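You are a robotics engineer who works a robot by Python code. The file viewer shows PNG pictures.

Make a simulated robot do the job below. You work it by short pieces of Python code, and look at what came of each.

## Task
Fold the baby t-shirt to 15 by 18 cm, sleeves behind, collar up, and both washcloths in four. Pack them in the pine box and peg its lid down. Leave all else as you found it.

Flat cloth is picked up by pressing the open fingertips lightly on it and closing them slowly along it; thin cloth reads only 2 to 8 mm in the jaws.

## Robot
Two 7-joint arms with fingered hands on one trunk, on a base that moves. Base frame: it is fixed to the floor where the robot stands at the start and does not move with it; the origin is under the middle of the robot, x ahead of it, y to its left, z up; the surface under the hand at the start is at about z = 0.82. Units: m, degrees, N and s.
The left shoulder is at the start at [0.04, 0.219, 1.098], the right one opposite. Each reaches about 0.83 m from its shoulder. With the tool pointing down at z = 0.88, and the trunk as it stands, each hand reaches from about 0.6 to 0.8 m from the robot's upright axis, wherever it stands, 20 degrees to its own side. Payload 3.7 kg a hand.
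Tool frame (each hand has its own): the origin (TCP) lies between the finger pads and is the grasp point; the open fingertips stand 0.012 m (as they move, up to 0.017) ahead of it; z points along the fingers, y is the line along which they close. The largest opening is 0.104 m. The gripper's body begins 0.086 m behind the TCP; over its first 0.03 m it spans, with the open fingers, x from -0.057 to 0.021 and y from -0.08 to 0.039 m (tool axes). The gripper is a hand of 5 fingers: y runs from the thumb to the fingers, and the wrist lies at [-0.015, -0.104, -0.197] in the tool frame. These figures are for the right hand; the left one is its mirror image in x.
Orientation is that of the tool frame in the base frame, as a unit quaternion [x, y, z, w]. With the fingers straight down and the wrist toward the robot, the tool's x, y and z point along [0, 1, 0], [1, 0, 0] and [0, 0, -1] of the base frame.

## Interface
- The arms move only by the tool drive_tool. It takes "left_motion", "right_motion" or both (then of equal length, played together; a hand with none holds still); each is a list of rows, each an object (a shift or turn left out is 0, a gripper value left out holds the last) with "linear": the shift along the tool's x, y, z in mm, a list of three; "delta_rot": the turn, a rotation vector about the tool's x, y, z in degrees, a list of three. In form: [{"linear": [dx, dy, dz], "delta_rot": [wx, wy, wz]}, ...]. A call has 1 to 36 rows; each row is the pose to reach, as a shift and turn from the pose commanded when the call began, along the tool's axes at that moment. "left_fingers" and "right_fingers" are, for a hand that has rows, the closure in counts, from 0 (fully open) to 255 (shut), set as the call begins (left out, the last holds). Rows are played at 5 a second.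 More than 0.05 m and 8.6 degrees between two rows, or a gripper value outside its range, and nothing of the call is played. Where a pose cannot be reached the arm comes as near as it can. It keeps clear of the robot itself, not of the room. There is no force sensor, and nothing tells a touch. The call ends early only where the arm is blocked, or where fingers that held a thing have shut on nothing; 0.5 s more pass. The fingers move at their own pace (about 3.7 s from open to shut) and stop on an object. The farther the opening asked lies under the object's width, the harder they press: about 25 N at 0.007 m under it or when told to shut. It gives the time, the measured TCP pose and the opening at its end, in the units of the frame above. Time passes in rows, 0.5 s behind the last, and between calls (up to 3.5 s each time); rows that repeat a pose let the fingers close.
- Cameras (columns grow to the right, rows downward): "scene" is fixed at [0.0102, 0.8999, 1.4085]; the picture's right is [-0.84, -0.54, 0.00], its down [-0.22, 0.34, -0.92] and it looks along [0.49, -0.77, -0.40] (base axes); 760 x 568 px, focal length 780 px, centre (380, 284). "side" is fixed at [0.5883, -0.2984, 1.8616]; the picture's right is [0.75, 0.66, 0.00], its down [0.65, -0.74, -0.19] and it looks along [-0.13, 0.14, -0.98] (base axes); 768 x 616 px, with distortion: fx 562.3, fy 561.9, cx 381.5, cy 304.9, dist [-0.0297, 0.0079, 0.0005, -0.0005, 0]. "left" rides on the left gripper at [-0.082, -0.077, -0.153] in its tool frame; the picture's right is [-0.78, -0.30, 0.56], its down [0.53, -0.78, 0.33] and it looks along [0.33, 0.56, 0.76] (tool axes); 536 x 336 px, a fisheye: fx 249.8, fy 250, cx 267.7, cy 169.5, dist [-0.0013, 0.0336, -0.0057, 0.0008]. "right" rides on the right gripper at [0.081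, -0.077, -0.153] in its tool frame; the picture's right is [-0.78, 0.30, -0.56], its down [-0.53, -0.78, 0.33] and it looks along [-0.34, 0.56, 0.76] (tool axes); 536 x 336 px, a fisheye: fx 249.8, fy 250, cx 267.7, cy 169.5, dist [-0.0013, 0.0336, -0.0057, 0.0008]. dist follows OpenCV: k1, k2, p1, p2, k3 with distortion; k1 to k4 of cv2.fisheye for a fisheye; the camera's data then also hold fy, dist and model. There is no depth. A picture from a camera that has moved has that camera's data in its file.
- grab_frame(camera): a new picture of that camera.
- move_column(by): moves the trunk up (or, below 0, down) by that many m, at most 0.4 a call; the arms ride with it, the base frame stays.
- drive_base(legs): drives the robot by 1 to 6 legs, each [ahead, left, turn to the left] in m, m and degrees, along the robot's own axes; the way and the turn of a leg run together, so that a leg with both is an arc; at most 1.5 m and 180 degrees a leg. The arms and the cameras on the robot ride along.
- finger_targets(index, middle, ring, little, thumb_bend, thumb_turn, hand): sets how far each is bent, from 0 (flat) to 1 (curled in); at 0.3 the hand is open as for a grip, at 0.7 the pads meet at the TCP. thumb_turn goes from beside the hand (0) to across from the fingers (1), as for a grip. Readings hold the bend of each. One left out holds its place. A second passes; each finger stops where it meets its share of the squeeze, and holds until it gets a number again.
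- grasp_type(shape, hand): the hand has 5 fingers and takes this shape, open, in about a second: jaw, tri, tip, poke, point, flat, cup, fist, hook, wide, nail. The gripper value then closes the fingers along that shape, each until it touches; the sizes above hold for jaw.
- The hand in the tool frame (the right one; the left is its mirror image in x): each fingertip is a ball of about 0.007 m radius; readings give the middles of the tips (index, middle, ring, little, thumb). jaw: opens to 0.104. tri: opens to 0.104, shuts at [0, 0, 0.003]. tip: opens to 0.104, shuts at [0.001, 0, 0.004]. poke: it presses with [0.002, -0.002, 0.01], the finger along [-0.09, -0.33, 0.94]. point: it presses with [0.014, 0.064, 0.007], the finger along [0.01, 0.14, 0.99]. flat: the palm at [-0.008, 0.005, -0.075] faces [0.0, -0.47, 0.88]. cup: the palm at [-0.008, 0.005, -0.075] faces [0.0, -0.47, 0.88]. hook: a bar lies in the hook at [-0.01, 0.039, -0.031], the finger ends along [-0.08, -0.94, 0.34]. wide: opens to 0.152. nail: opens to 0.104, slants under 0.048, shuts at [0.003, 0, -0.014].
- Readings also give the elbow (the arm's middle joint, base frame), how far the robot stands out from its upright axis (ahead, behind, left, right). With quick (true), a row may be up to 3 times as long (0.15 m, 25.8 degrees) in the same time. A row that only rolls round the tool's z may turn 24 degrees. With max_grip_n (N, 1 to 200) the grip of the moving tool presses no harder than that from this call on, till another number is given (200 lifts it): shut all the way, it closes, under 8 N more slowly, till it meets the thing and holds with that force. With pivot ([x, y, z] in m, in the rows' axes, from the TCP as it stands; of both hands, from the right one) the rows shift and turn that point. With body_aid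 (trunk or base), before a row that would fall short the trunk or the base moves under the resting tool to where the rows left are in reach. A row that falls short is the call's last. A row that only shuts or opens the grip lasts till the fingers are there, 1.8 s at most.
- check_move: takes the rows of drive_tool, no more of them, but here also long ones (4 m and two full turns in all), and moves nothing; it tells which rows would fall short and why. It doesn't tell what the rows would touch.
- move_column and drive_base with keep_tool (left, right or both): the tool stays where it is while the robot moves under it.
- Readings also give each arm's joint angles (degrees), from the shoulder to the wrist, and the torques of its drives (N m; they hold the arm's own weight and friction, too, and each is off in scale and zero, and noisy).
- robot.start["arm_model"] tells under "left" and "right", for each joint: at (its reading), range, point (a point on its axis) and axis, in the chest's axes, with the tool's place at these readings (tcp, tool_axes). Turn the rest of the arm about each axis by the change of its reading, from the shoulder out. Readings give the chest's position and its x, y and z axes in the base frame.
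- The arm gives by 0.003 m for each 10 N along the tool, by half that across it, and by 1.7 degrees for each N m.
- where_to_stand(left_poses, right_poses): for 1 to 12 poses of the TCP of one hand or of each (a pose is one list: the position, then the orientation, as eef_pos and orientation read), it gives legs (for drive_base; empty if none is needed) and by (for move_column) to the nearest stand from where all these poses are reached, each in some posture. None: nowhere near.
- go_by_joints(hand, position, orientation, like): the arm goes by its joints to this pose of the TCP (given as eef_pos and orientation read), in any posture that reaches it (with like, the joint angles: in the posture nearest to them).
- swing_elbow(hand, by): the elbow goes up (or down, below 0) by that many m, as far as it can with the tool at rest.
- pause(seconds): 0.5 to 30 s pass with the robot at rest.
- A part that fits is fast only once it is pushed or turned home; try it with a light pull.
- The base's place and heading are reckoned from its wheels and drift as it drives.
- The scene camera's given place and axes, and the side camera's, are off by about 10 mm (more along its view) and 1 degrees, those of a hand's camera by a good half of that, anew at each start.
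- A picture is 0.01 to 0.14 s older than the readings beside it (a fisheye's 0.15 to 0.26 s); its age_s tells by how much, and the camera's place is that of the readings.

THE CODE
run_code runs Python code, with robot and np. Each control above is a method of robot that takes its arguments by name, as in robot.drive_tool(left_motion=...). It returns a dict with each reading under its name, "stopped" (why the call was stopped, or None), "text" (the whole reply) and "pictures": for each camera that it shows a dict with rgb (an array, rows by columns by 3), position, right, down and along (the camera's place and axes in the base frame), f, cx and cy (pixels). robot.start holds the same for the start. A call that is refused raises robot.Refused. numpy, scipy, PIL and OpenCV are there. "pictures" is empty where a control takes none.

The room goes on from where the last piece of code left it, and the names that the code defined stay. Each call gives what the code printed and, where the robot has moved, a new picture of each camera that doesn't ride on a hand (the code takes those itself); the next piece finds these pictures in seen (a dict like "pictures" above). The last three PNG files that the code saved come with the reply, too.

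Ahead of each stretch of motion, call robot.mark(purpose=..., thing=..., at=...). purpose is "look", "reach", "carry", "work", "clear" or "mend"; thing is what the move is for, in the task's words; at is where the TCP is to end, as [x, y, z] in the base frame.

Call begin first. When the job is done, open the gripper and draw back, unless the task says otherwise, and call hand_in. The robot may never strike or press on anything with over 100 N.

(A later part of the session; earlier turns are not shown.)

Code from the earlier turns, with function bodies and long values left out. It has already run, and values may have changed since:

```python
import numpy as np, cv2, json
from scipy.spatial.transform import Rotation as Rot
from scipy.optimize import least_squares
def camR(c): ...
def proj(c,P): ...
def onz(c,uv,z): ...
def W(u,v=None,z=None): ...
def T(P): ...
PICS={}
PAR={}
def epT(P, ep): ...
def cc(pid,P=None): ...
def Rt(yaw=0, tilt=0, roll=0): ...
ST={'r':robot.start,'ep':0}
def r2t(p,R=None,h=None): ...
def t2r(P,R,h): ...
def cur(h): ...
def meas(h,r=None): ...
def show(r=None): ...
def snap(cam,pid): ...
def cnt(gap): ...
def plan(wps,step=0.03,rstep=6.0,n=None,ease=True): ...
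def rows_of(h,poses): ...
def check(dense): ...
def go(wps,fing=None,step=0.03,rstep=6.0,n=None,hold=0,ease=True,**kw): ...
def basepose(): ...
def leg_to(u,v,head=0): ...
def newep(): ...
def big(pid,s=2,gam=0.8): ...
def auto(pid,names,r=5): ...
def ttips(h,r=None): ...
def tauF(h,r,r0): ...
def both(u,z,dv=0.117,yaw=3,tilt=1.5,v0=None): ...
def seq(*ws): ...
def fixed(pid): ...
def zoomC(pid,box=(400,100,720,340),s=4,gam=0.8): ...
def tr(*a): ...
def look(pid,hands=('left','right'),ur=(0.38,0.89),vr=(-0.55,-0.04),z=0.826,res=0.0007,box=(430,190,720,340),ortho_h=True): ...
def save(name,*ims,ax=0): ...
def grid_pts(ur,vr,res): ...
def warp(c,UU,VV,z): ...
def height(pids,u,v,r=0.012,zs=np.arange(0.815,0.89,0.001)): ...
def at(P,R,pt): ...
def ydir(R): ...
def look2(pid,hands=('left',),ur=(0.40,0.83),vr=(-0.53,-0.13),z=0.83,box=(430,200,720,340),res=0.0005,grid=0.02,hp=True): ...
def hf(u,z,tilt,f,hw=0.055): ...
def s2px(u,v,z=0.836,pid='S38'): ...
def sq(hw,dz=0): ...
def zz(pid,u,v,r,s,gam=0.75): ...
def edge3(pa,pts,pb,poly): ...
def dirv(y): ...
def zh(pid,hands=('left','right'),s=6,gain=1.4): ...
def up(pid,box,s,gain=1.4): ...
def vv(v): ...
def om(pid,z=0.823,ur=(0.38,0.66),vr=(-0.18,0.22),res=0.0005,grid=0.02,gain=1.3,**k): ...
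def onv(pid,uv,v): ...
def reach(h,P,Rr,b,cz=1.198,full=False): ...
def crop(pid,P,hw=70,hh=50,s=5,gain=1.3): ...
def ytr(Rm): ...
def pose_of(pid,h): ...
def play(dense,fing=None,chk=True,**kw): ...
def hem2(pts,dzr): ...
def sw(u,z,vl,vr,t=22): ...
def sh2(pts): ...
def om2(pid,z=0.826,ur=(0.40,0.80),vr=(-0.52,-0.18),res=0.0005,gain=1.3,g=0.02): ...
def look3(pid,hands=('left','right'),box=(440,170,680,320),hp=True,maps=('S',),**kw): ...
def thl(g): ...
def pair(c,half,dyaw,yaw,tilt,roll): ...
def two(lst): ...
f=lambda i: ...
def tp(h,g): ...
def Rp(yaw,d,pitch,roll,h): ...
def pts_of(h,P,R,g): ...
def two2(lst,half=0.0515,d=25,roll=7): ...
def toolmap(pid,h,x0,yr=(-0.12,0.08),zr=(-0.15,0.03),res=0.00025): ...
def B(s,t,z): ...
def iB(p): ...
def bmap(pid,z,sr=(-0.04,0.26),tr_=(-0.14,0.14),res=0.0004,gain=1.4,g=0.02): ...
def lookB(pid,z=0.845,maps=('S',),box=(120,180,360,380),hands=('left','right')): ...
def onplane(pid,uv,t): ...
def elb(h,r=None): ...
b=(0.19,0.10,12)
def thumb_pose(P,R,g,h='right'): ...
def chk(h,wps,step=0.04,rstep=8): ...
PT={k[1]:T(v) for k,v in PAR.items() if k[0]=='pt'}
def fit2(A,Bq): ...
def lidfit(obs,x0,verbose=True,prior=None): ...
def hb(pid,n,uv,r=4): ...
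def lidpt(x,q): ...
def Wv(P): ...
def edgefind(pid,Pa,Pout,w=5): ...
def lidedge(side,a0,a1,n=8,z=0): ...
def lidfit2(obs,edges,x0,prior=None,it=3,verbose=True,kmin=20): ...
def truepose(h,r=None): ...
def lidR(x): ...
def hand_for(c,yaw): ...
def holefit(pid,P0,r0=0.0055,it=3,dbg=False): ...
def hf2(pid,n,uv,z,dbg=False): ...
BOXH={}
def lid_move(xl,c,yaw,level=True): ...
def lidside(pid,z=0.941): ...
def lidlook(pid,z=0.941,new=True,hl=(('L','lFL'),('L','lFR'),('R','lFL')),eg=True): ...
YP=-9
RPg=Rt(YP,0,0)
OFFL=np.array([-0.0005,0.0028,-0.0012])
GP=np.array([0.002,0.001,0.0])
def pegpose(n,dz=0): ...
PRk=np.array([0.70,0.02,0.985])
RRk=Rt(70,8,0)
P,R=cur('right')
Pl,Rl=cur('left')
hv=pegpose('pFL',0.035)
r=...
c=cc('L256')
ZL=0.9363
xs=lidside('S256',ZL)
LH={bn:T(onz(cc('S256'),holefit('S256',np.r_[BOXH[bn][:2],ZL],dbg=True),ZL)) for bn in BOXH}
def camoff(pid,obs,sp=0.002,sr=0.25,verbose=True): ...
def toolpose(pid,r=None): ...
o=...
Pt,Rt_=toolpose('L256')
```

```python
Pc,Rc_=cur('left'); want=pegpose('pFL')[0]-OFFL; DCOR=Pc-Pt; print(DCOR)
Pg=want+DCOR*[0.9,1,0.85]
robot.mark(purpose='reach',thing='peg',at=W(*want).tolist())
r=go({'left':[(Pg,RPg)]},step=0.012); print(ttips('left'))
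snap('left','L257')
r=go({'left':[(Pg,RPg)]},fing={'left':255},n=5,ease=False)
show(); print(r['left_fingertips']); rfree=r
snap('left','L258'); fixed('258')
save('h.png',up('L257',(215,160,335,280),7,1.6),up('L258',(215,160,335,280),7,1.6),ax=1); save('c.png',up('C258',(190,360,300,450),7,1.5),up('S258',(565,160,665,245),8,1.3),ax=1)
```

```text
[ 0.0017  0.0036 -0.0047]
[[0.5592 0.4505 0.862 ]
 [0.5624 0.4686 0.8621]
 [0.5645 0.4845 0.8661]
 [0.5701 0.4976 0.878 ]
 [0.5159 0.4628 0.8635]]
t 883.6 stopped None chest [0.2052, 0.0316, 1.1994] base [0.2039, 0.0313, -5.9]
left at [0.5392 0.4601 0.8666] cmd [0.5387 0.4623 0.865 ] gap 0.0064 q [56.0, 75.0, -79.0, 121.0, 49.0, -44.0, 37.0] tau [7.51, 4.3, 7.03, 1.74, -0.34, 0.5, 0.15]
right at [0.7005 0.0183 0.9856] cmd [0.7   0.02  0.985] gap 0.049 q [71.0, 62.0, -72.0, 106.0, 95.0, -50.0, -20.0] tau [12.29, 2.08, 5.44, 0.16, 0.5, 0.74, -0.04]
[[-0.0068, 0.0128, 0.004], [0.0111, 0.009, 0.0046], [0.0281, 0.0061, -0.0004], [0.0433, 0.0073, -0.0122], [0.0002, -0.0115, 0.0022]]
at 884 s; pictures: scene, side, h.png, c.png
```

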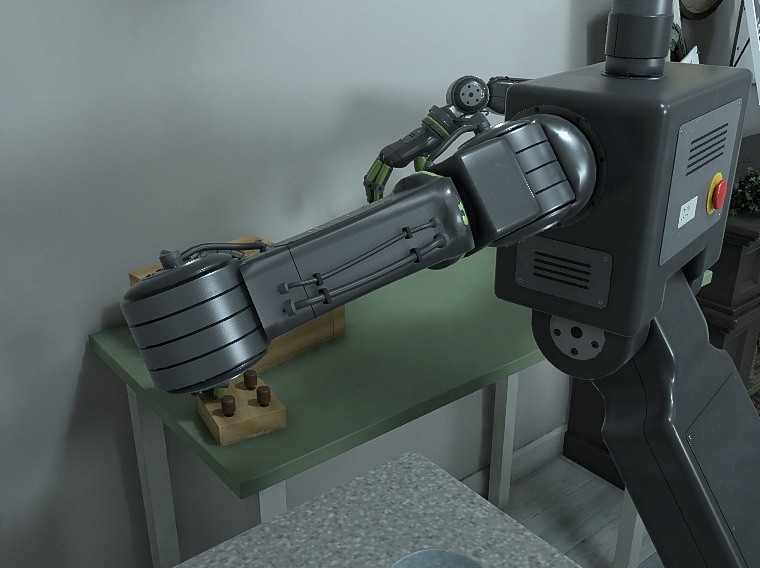

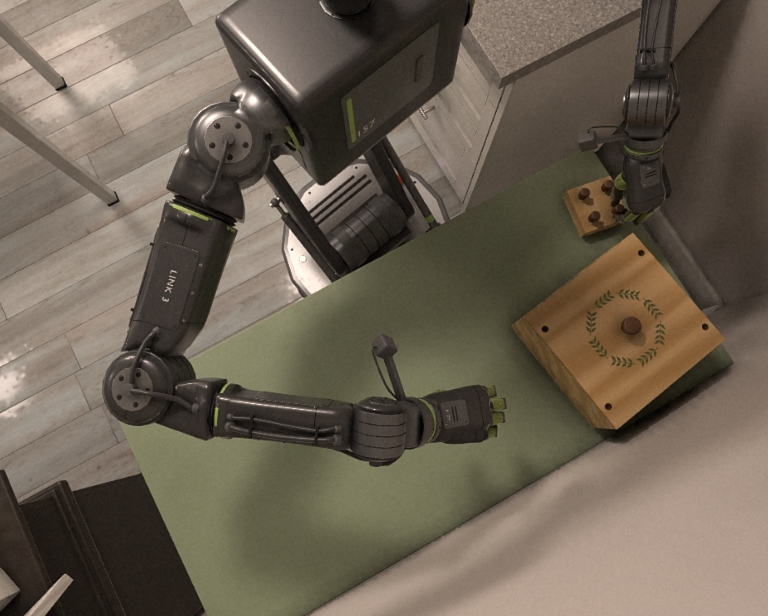

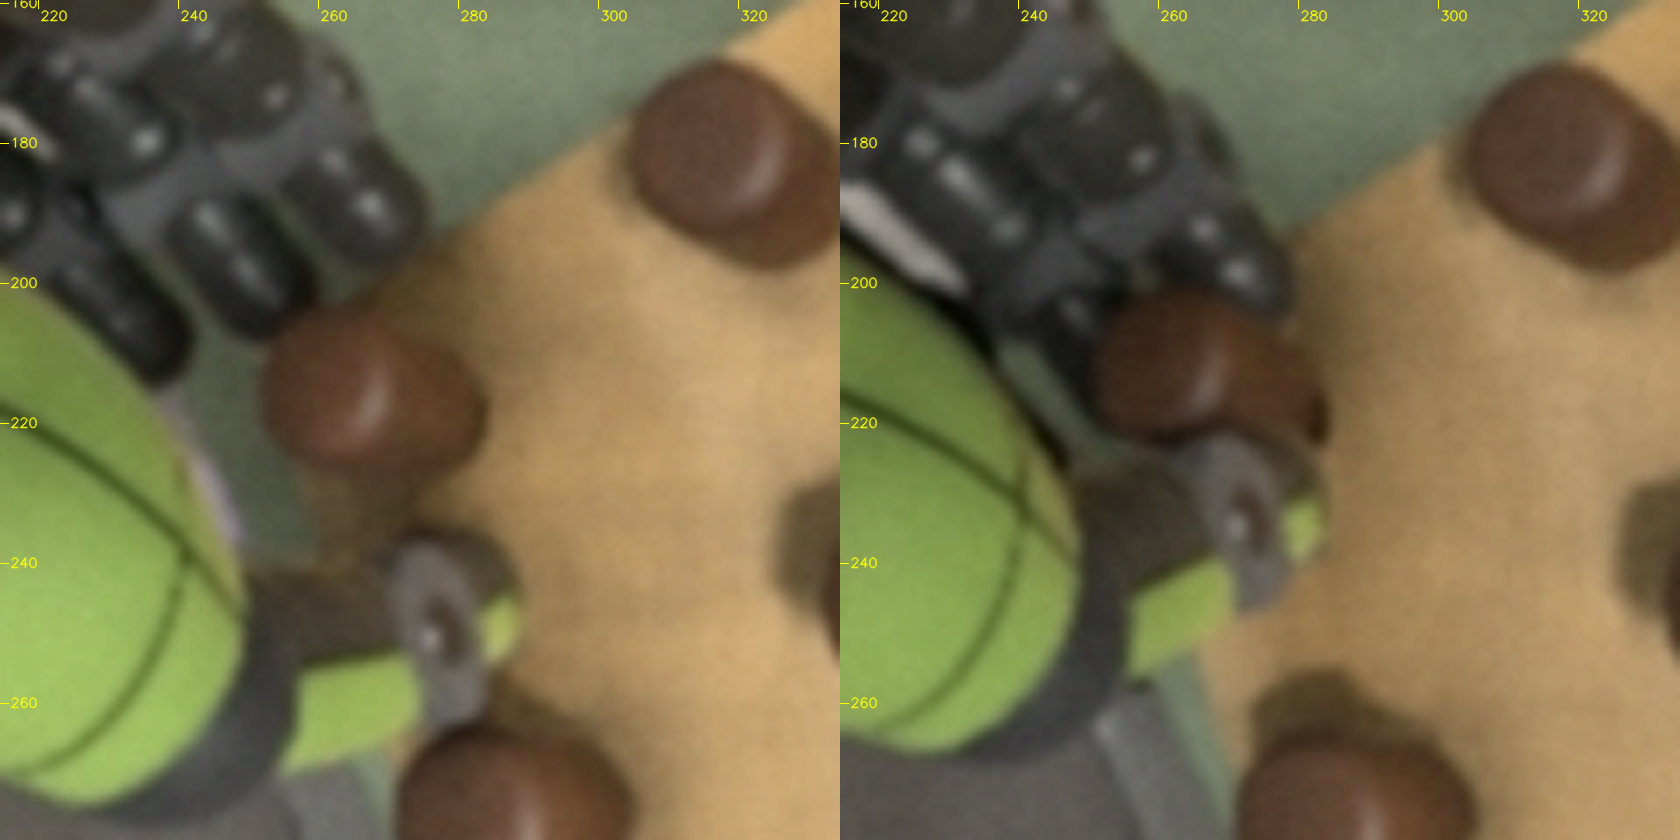

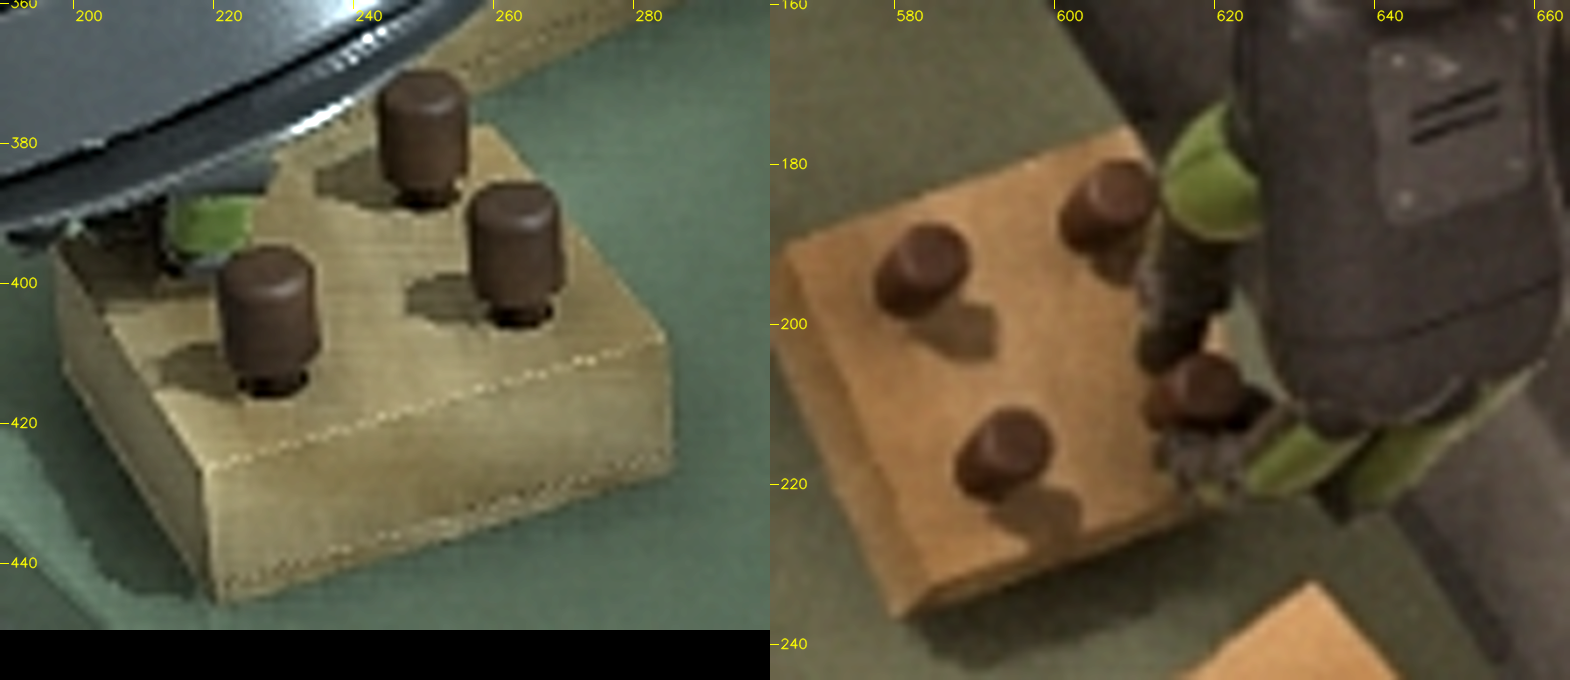

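```python
robot.mark(purpose='carry',thing='peg',at=W(*(LH['bNL']+[0,0,0.015])).tolist())
r=go({'left':[(Pg+[0,0,0.045],RPg),(Pg+[0.0,-0.002,0.075],RPg)]},step=0.009)
show(); print(r['left_fingertips'])
snap('left','L259'); snap('right','R259'); fixed('259')
save('h.png',up('L259',(225,170,335,270),8,1.6),up('R259',(110,0,220,60),8,1.6),ax=1); save('c.png',up('C259',(170,330,300,450),6,1.5),up('S259',(565,160,675,245),8,1.3),ax=1)
```

```text
t 886.1 stopped None chest [0.2052, 0.0316, 1.1994] base [0.2039, 0.0313, -5.9]
left at [0.5393 0.4576 0.9419] cmd [0.5387 0.4603 0.94  ] gap 0.0064 q [64.0, 78.0, -73.0, 126.0, 62.0, -53.0, 32.0] tau [7.4, 3.5, 7.5, 0.92, -0.31, 0.52, 0.13]
right at [0.7005 0.0183 0.9856] cmd [0.7   0.02  0.985] gap 0.049 q [71.0, 62.0, -72.0, 106.0, 95.0, -50.0, -20.0] tau [12.28, 2.04, 5.49, 0.2, 0.5, 0.73, -0.05]
[[-0.0066, 0.0127, 0.0049], [0.0111, 0.0071, 0.0048], [0.0281, 0.0061, -0.0004], [0.0433, 0.0073, -0.0122], [-0.0022, -0.0114, 0.0018]]
at 886 s; pictures: scene, side, h.png, c.png
```

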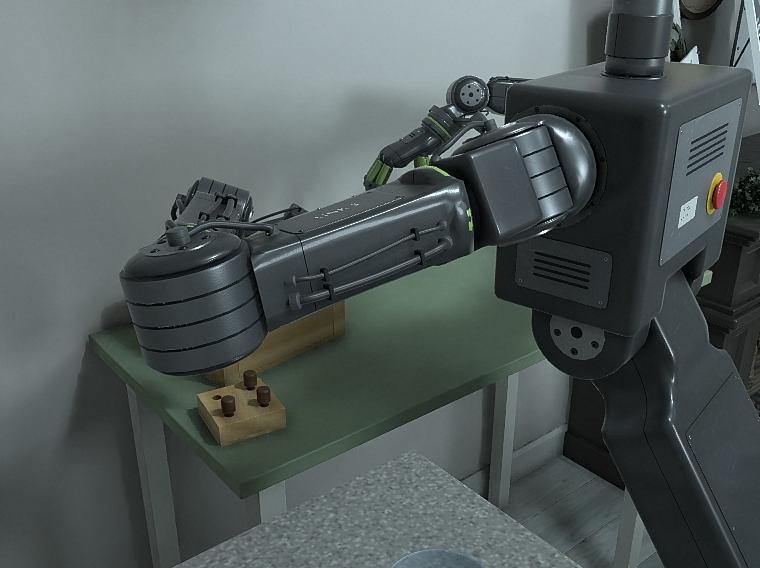

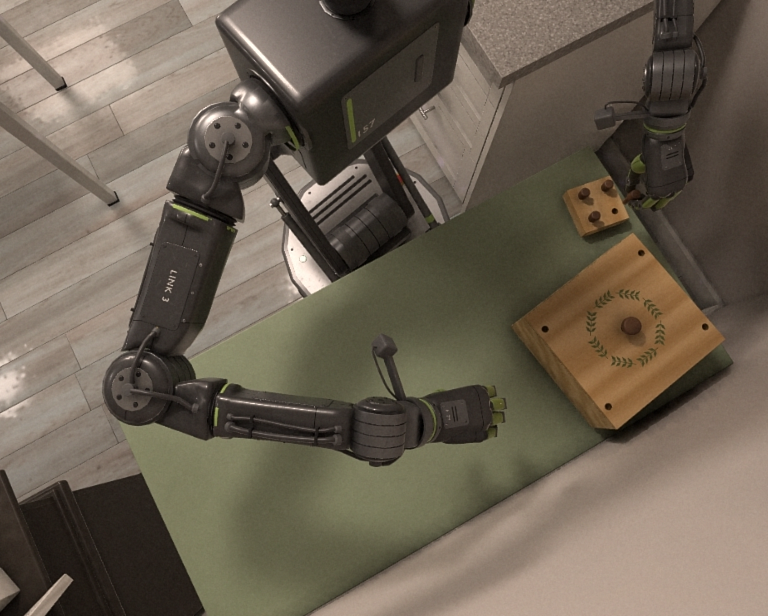

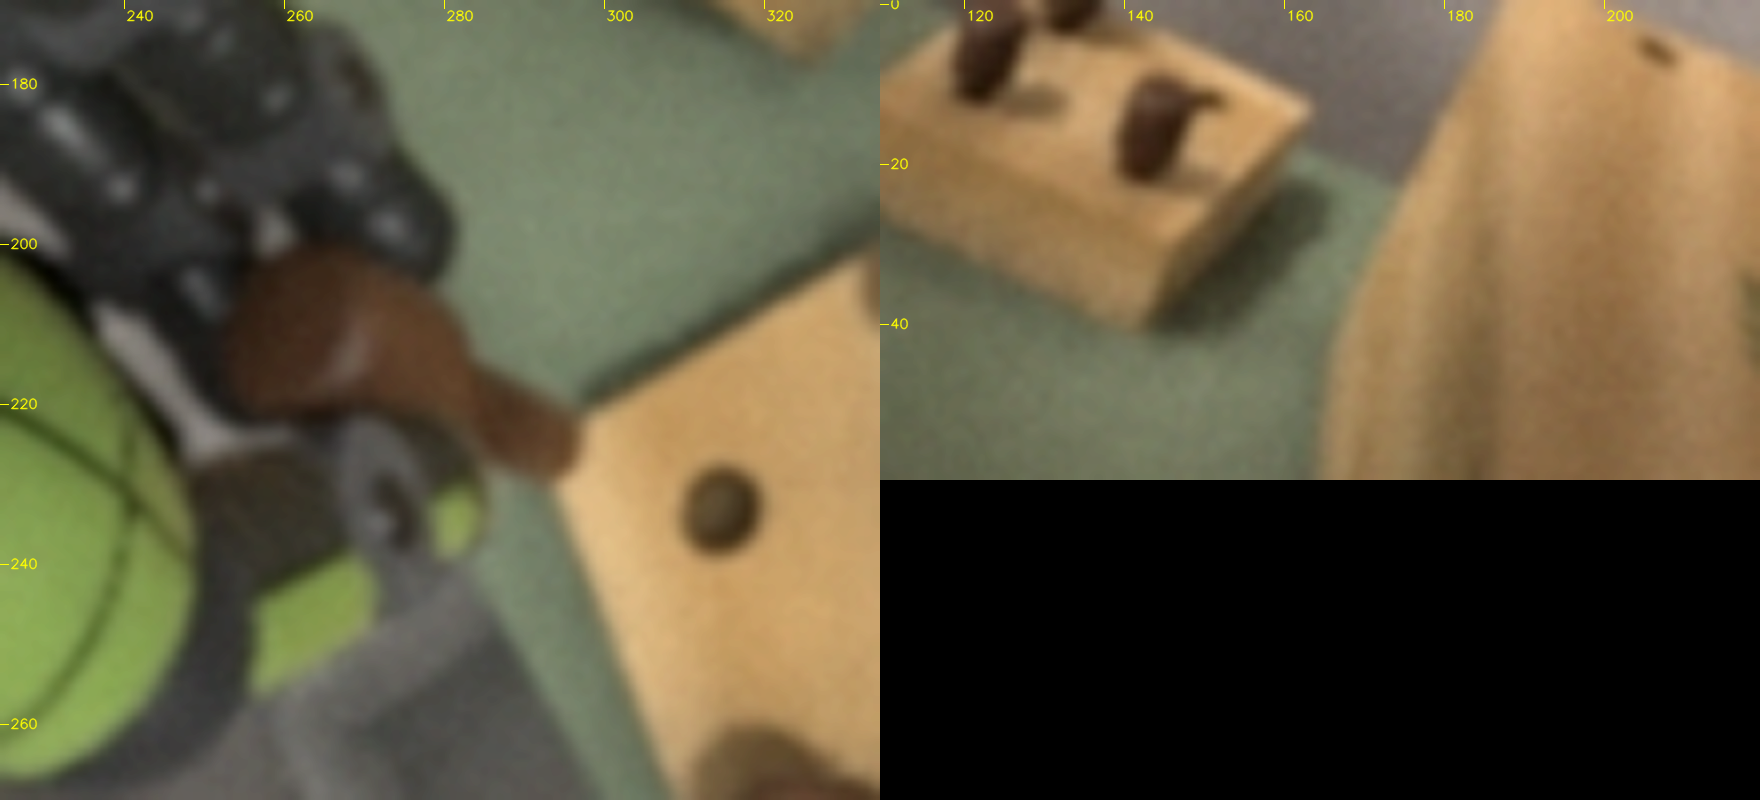

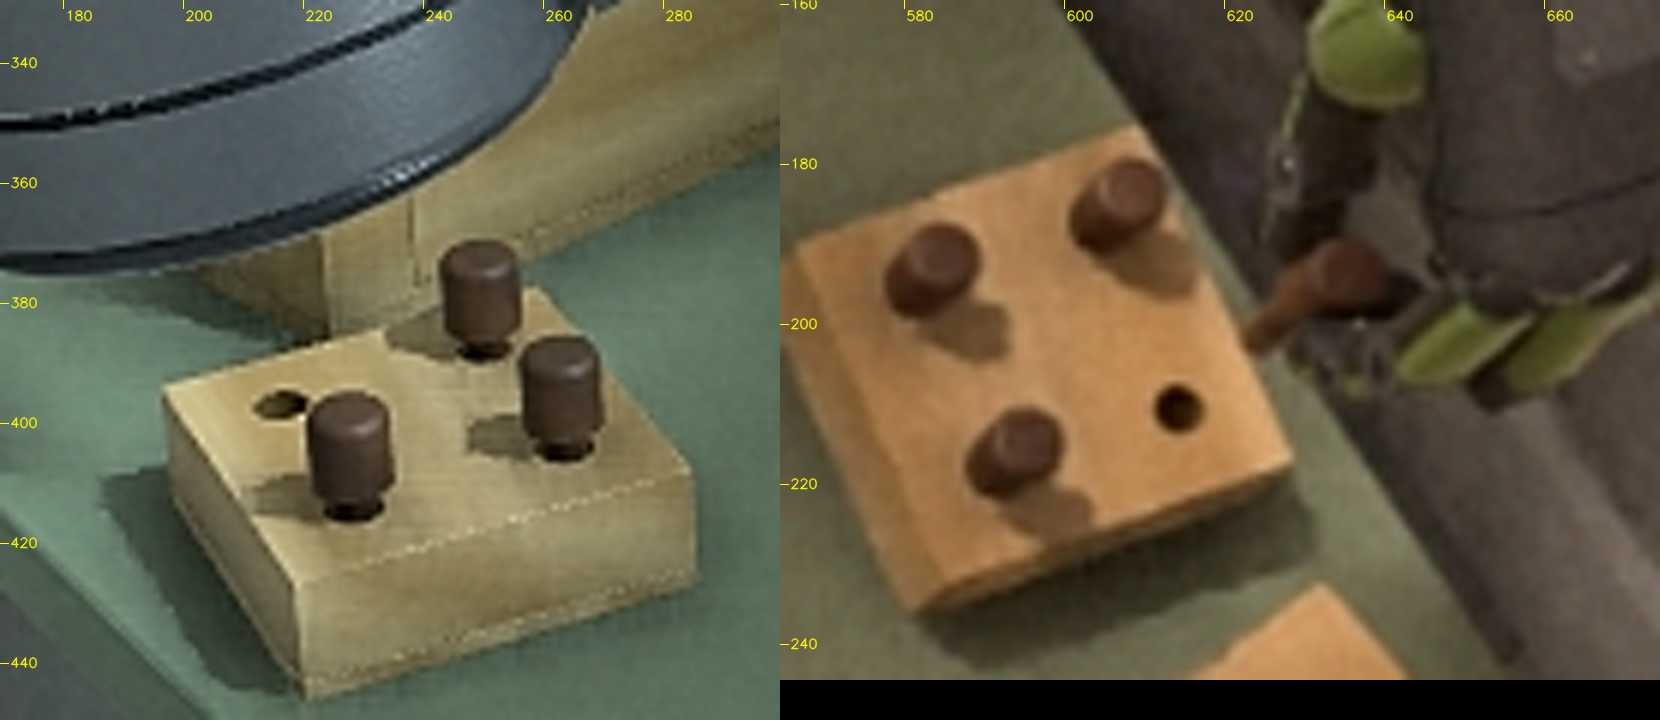

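```python
def topfit(pid,P0,r0=0.0078):
    return proj(cc(pid),W(*P0))
c=cc('L259'); print({n:proj(c,PAR[('pt',n)]).round(1) for n in('pNL','pFR','pNR')})
hS=holefit('S259',T(onz(cc('S259'),np.array([614.3,210.7]),0.85)),dbg=True); hC=holefit('C259',T(onz(cc('C259'),np.array([216.3,396.7]),0.85)),dbg=True)
HB=tr(('S259',hS),('C259',hC))
o=[(HB,holefit('L259',HB,dbg=True),0.4),(LH['bNL'],holefit('L259',LH['bNL'],dbg=True),0.4),(LH['bFL'],holefit('L259',LH['bFL']),0.6)]
camoff('L259',o); Pt,Rt_=toolpose('L259'); print(Pt,meas('left'))
top=tr(('L259',(261.6,210.9)),('S259',(636.1,193.3))); tip=tr(('L259',(293.0,225.1)),('S259',(623.9,201.8)))
print('len',np.linalg.norm(top-tip),'top in tool',Rt_.T@W(*(top-Pt)),'tip',Rt_.T@W(*(tip-Pt)))
save('h.png',big('L259'))
```

```text
{'pNL': array([323.1, 276.3]), 'pFR': array([347.5, 207.1]), 'pNR': array([370. , 253.6])}
S259 hole at [0.5379 0.4618 0.85  ] r 0.0056 rms 0.16
C259 hole at [0.5388 0.4615 0.85  ] r 0.0059 rms 0.28
[0.5381 0.4617 0.8504] [[0.1, 0.0], [0.1, 0.0]]
L259 hole at [0.5392 0.461  0.8504] r 0.0058 rms 0.09
L259 hole at [0.6332 0.4141 0.9363] r 0.0054 rms 0.17
L259 off mm [-1.9 -0.4  1. ] deg [ 0.17 -0.06 -0.25] res [[-0.2, 0.2], [0.2, -0.0], [-0.1, -0.4]]
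[0.5377 0.4574 0.9431] [0.5393 0.4576 0.9419]
[0.5411 0.4572 0.9492] [[-0.7, 0.2], [-0.3, 0.1]]
[0.5381 0.4585 0.9013] [[0.3, -0.1], [0.2, -0.0]]
len 0.04803039950786135 top in tool [ 0.0004  0.0033 -0.0061] tip [0.001  0.0006 0.0418]
at 886 s; pictures: h.png
```

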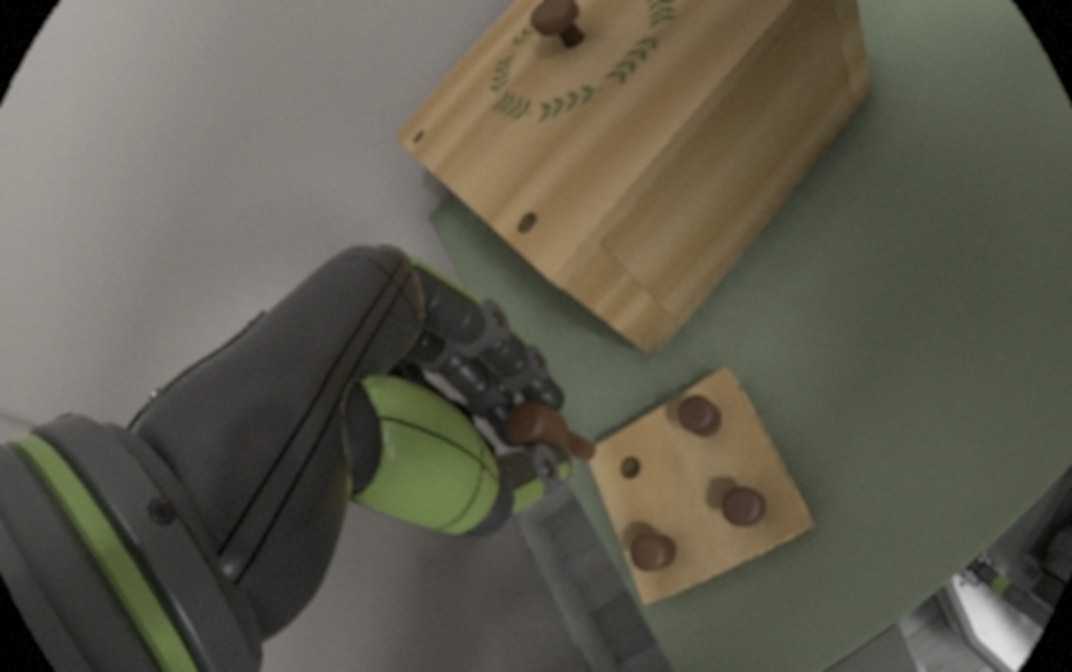

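```python
HT={n:np.r_[0.5*(LH[n][:2]+BOXH[n][:2]),ZL] for n in LH}
def peg_in_tool(top,tip,Pt,Rt_): return Rt_.T@W(*(top-Pt)),Rt_.T@W(*(tip-Pt))
def upright(pg,yaw):
    ax=pg[1]-pg[0]; ax/=np.linalg.norm(ax); rv=np.cross(ax,[0,0,1.]); rv*=np.arcsin(np.linalg.norm(rv))/(np.linalg.norm(rv)+1e-12)
    return Rt(yaw,0,0)@Rot.from_rotvec(rv).as_matrix()
PG=peg_in_tool(top,tip,Pt,Rt_); DCOR=cur('left')[0]-Pt; print(DCOR,np.degrees(Rot.from_matrix(cur('left')[1].T@Rt_).as_rotvec()))
RI=upright(PG,YP)
def tipat(p,R,pg=None): q=at(p,R,(pg or PG)[1]); return (q[0]+DCOR,R)
h=HT['bNL']
r=go({'left':[tipat((0.55,0.452,0.948),RI),tipat((0.60,0.428,0.964),RI),tipat(h+[0,0,0.018],RI),tipat(h+[0,0,0.0045],RI)]},step=0.016)
show(); print(r['left_fingertips']); rfree=r
snap('left','L260'); snap('right','R260'); fixed('260')
save('h.png',up('L260',(235,180,325,260),10,1.6),up('S260',(615,215,675,275),13,1.4),ax=1); save('c.png',big('L260'),up('R260',(170,0,250,40),10,1.6))
```

```text
[ 0.0009  0.0029 -0.0031] [0.4752 0.3221 0.485 ]
t 889.2 stopped None chest [0.2058, 0.0312, 1.1994] base [0.2039, 0.0313, -5.9]
left at [0.6307 0.4137 0.9807] cmd [0.6303 0.4165 0.9794] gap 0.0067 q [71.0, 61.0, -71.0, 115.0, 61.0, -61.0, 35.0] tau [10.89, 1.8, 7.71, 1.03, -0.48, 0.69, 0.18]
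right at [0.7006 0.0179 0.9855] cmd [0.7   0.02  0.985] gap 0.049 q [71.0, 62.0, -72.0, 106.0, 95.0, -50.0, -20.0] tau [12.08, 1.82, 5.69, -0.04, 0.52, 0.73, -0.04]
[[-0.0042, 0.0141, 0.0035], [0.0112, 0.0058, 0.003], [0.0281, 0.0061, -0.0004], [0.0433, 0.0073, -0.0122], [-0.0046, -0.0123, 0.002]]
at 889 s; pictures: scene, side, h.png, c.png
```

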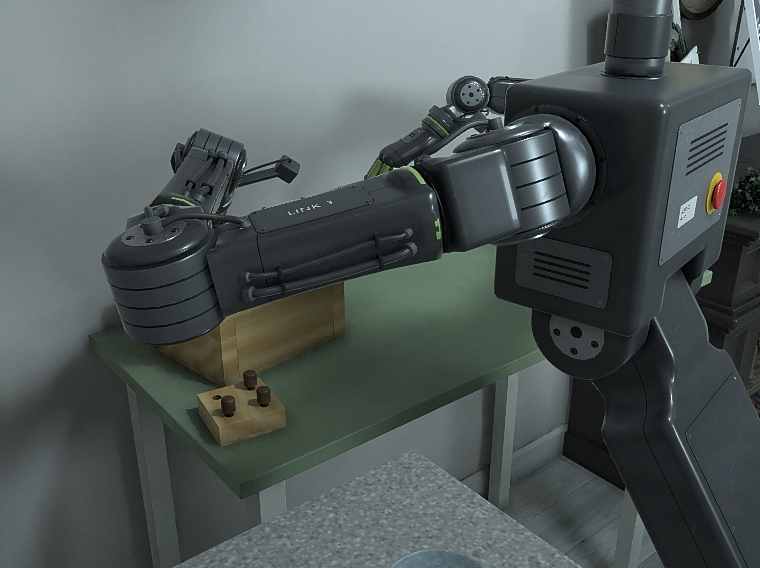

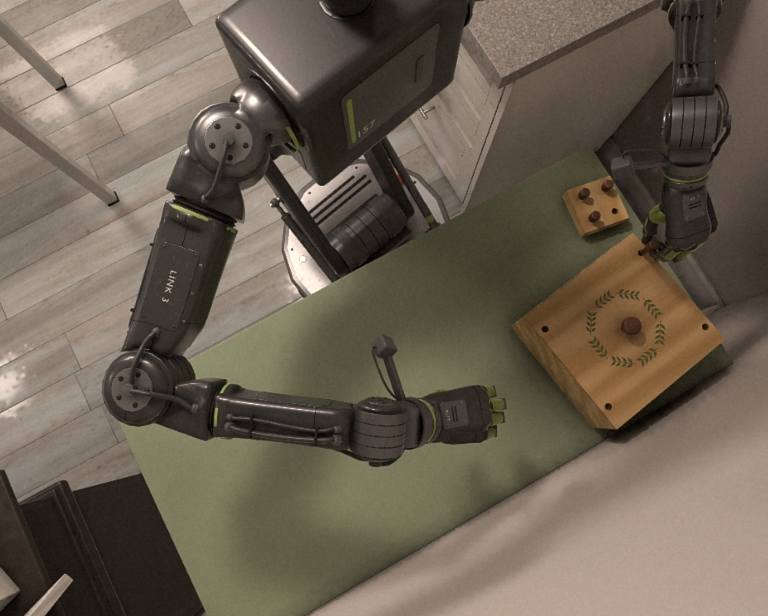

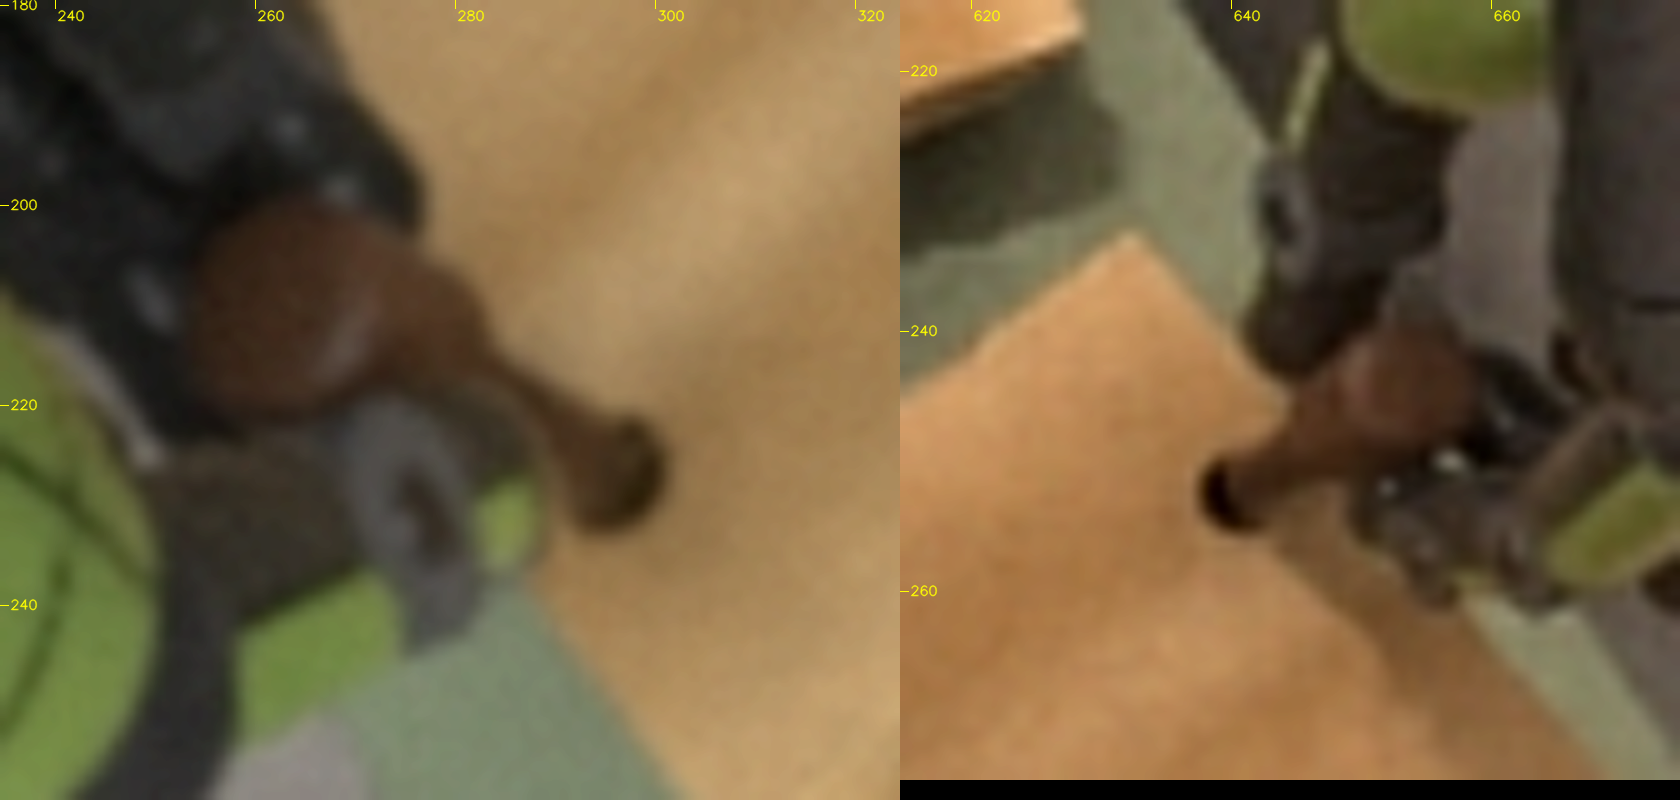

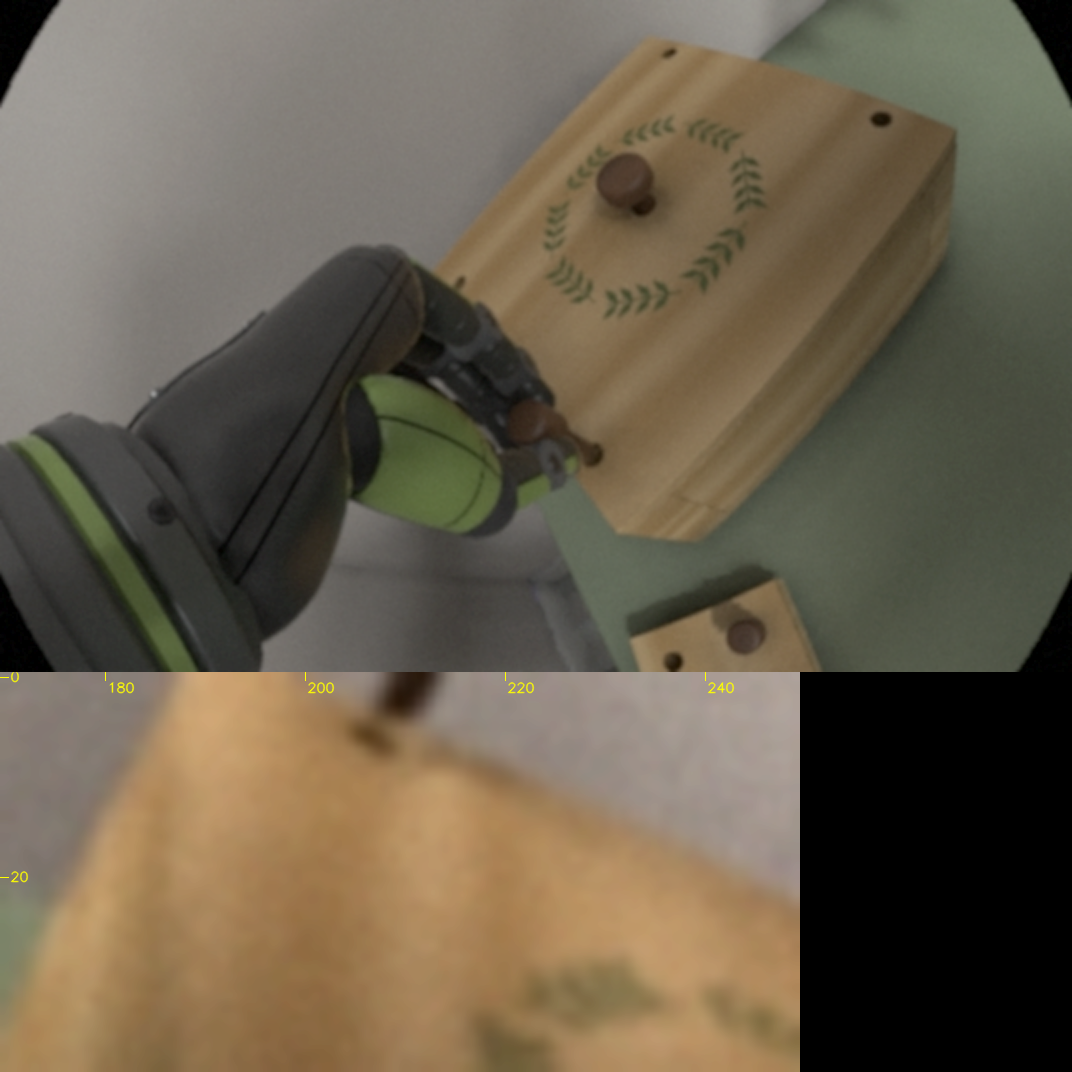

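```python
def lidoff(pid,names,extra=()):
    o=[(LH[n],holefit(pid,LH[n]),0.35) for n in names]+list(extra); camoff(pid,o,verbose=False)
    o=[(LH[n],holefit(pid,LH[n]),0.35) for n in names]+list(extra); return camoff(pid,o)
def pegdraw(pid,box,s,top,tip,gain=1.7,hole=None):
    im=up(pid,box,s,gain); c=cc(pid); ax=(tip-top)/np.linalg.norm(tip-top); e1=np.cross(ax,[1,0,0]); e1/=np.linalg.norm(e1); e2=np.cross(ax,e1); a=np.radians(np.arange(0,361,12))
    def circ(cn,r,col,e1=e1,e2=e2):
        uv=(proj(c,Wv(cn+r*(np.cos(a)[:,None]*e1+np.sin(a)[:,None]*e2)))-np.array(box[:2])+0.5)*s
        for p in uv: cv2.circle(im,(int(round(p[0])),int(round(p[1]))),1,col,-1)
    circ(top+ax*0.001,0.008,(0,255,255)); circ(top+ax*0.019,0.008,(0,255,255)); circ(top+ax*0.034,0.0043,(255,255,0)); circ(tip,0.0040,(255,255,0))
    if hole is not None: circ(hole,0.0055,(255,0,255),np.array([1.,0,0]),np.array([0,1.,0]))
    return im
lidoff('L260',['bNR','bFR','bFL'],[(LH['bNL'],(295.3,226.7),0.5),(HB,holefit('L260',HB),0.5)]); lidoff('R260',['bNR','bFR'],[(LH['bNL'],(206.7,6.2),0.4)])
Pt,Rt_=toolpose('L260'); print(Pt,meas('left'))
top=tr(('L260',(262.7,210.5)),('S260',(654.0,244.0))); tip=tr(('L260',(292.0,224.0)),('S260',(642.3,251.8)),('R260',(209.2,3.3)))
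print('len',np.linalg.norm(top-tip),peg_in_tool(top,tip,Pt,Rt_),'tip-hole',(tip-h)*1000,'top-hole',(top-h)*1000)
save('h.png',pegdraw('L260',(235,180,325,260),10,top,tip,hole=LH['bNL']),pegdraw('S260',(625,230,670,270),18,top,tip,1.4,hole=LH['bNL']),ax=1); save('c.png',pegdraw('R260',(190,0,230,20),20,top,tip,hole=LH['bNL']))
```

```text
L260 off mm [-1.4 -0.8  1.6] deg [ 0.03 -0.25 -0.01] res [[0.0, -0.0], [0.1, -0.1], [-0.4, 0.2], [0.6, -0.1], [-0.3, -0.1]]
R260 off mm [-1.5 -0.8  0.9] deg [-0.11 -0.12  0.02] res [[-0.2, -0.1], [0.3, -0.0], [-0.0, 0.1]]
[0.6299 0.4131 0.9829] [0.6307 0.4137 0.9807]
[0.6321 0.4112 0.9895] [[0.1, -0.0], [0.0, -0.0]]
[0.633  0.4123 0.9443] [[0.1, -0.4], [0.3, 0.0], [-0.3, -0.0]]
len 0.0451618382603083 (array([-0.0016,  0.0028, -0.0064]), array([-0.    ,  0.001 ,  0.0387])) tip-hole [ 0.5993 -1.2833  8.0233] top-hole [-0.2919 -2.4374 53.1616]
at 889 s; pictures: h.png, c.png
```

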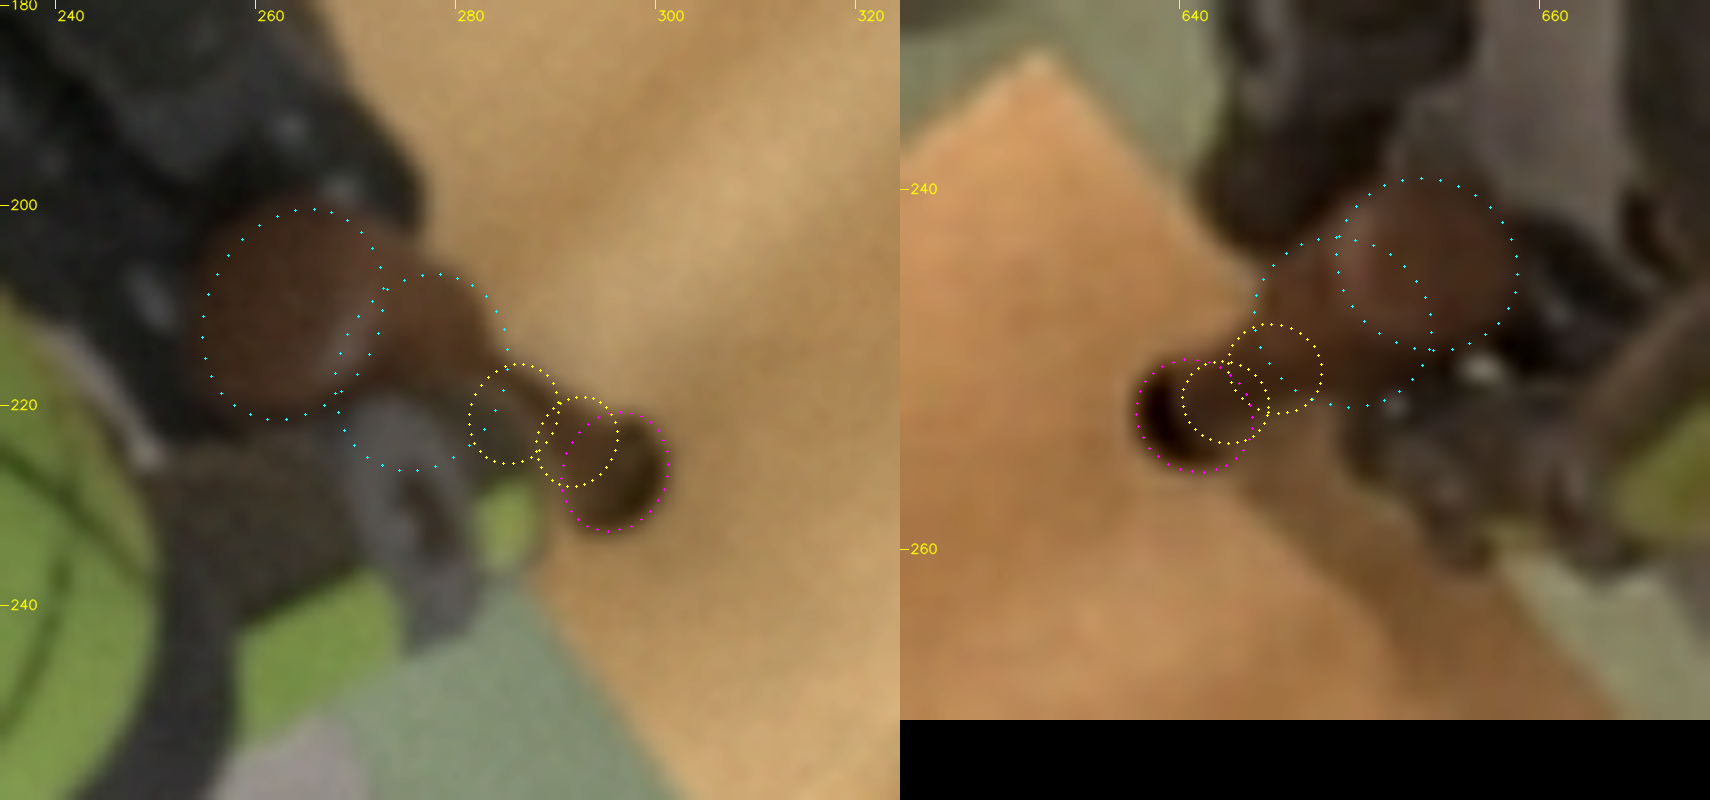

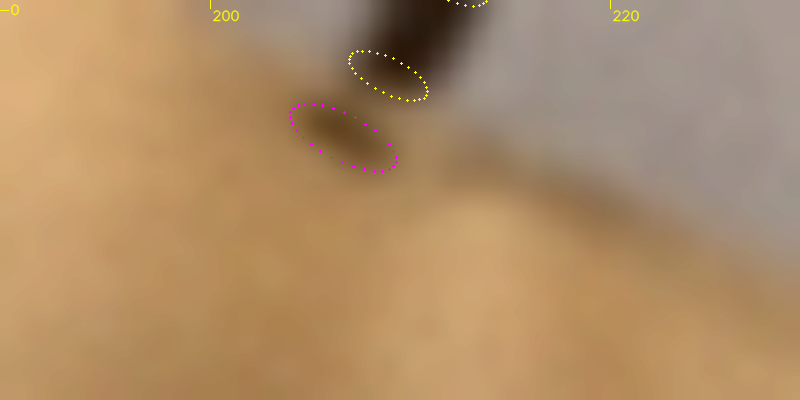

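```python
robot.mark(purpose='work',thing='peg',at=W(*(h+[0,0,0.013])).tolist())
P,R=cur('left'); D=Rot.from_rotvec(W(np.radians(-1.2),np.radians(0.9),0)).as_matrix()
P1=tip+T(D@W(*(P-tip)))+np.array([-0.0005,0.0013,0]); R1=D@R
r=play({'left':[(P1+[0,0,-dz],R1) for dz in(0.002,0.005,0.009,0.013,0.017,0.021,0.024)]})
show(); print(r['left_fingertips'],'F',tauF('left',r,rfree))
snap('left','L261'); snap('right','R261'); fixed('261')
save('h.png',up('L261',(235,180,325,260),10,1.6),up('S261',(615,215,675,275),13,1.4),ax=1); save('c.png',up('R261',(180,0,240,30),14,1.6))
```

```text
t 891.5 stopped None chest [0.2056, 0.0308, 1.1993] base [0.2039, 0.0313, -5.9]
left at [0.6312 0.415  0.957 ] cmd [0.6304 0.4185 0.9554] gap 0.0062 q [68.0, 61.0, -72.0, 113.0, 60.0, -58.0, 34.0] tau [10.55, 2.62, 7.72, 0.84, -0.51, 0.37, 0.07]
right at [0.7006 0.0178 0.9855] cmd [0.7   0.02  0.985] gap 0.049 q [71.0, 62.0, -72.0, 106.0, 95.0, -50.0, -20.0] tau [12.37, 1.94, 5.61, 0.06, 0.48, 0.72, -0.04]
[[-0.0036, 0.0124, 0.0043], [0.0112, 0.0079, 0.0037], [0.0281, 0.0061, -0.0004], [0.0433, 0.0073, -0.0122], [0.0016, -0.0125, 0.0032]] F [ 1.1551 -1.562  -0.2421]
at 892 s; pictures: scene, side, h.png, c.png
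```

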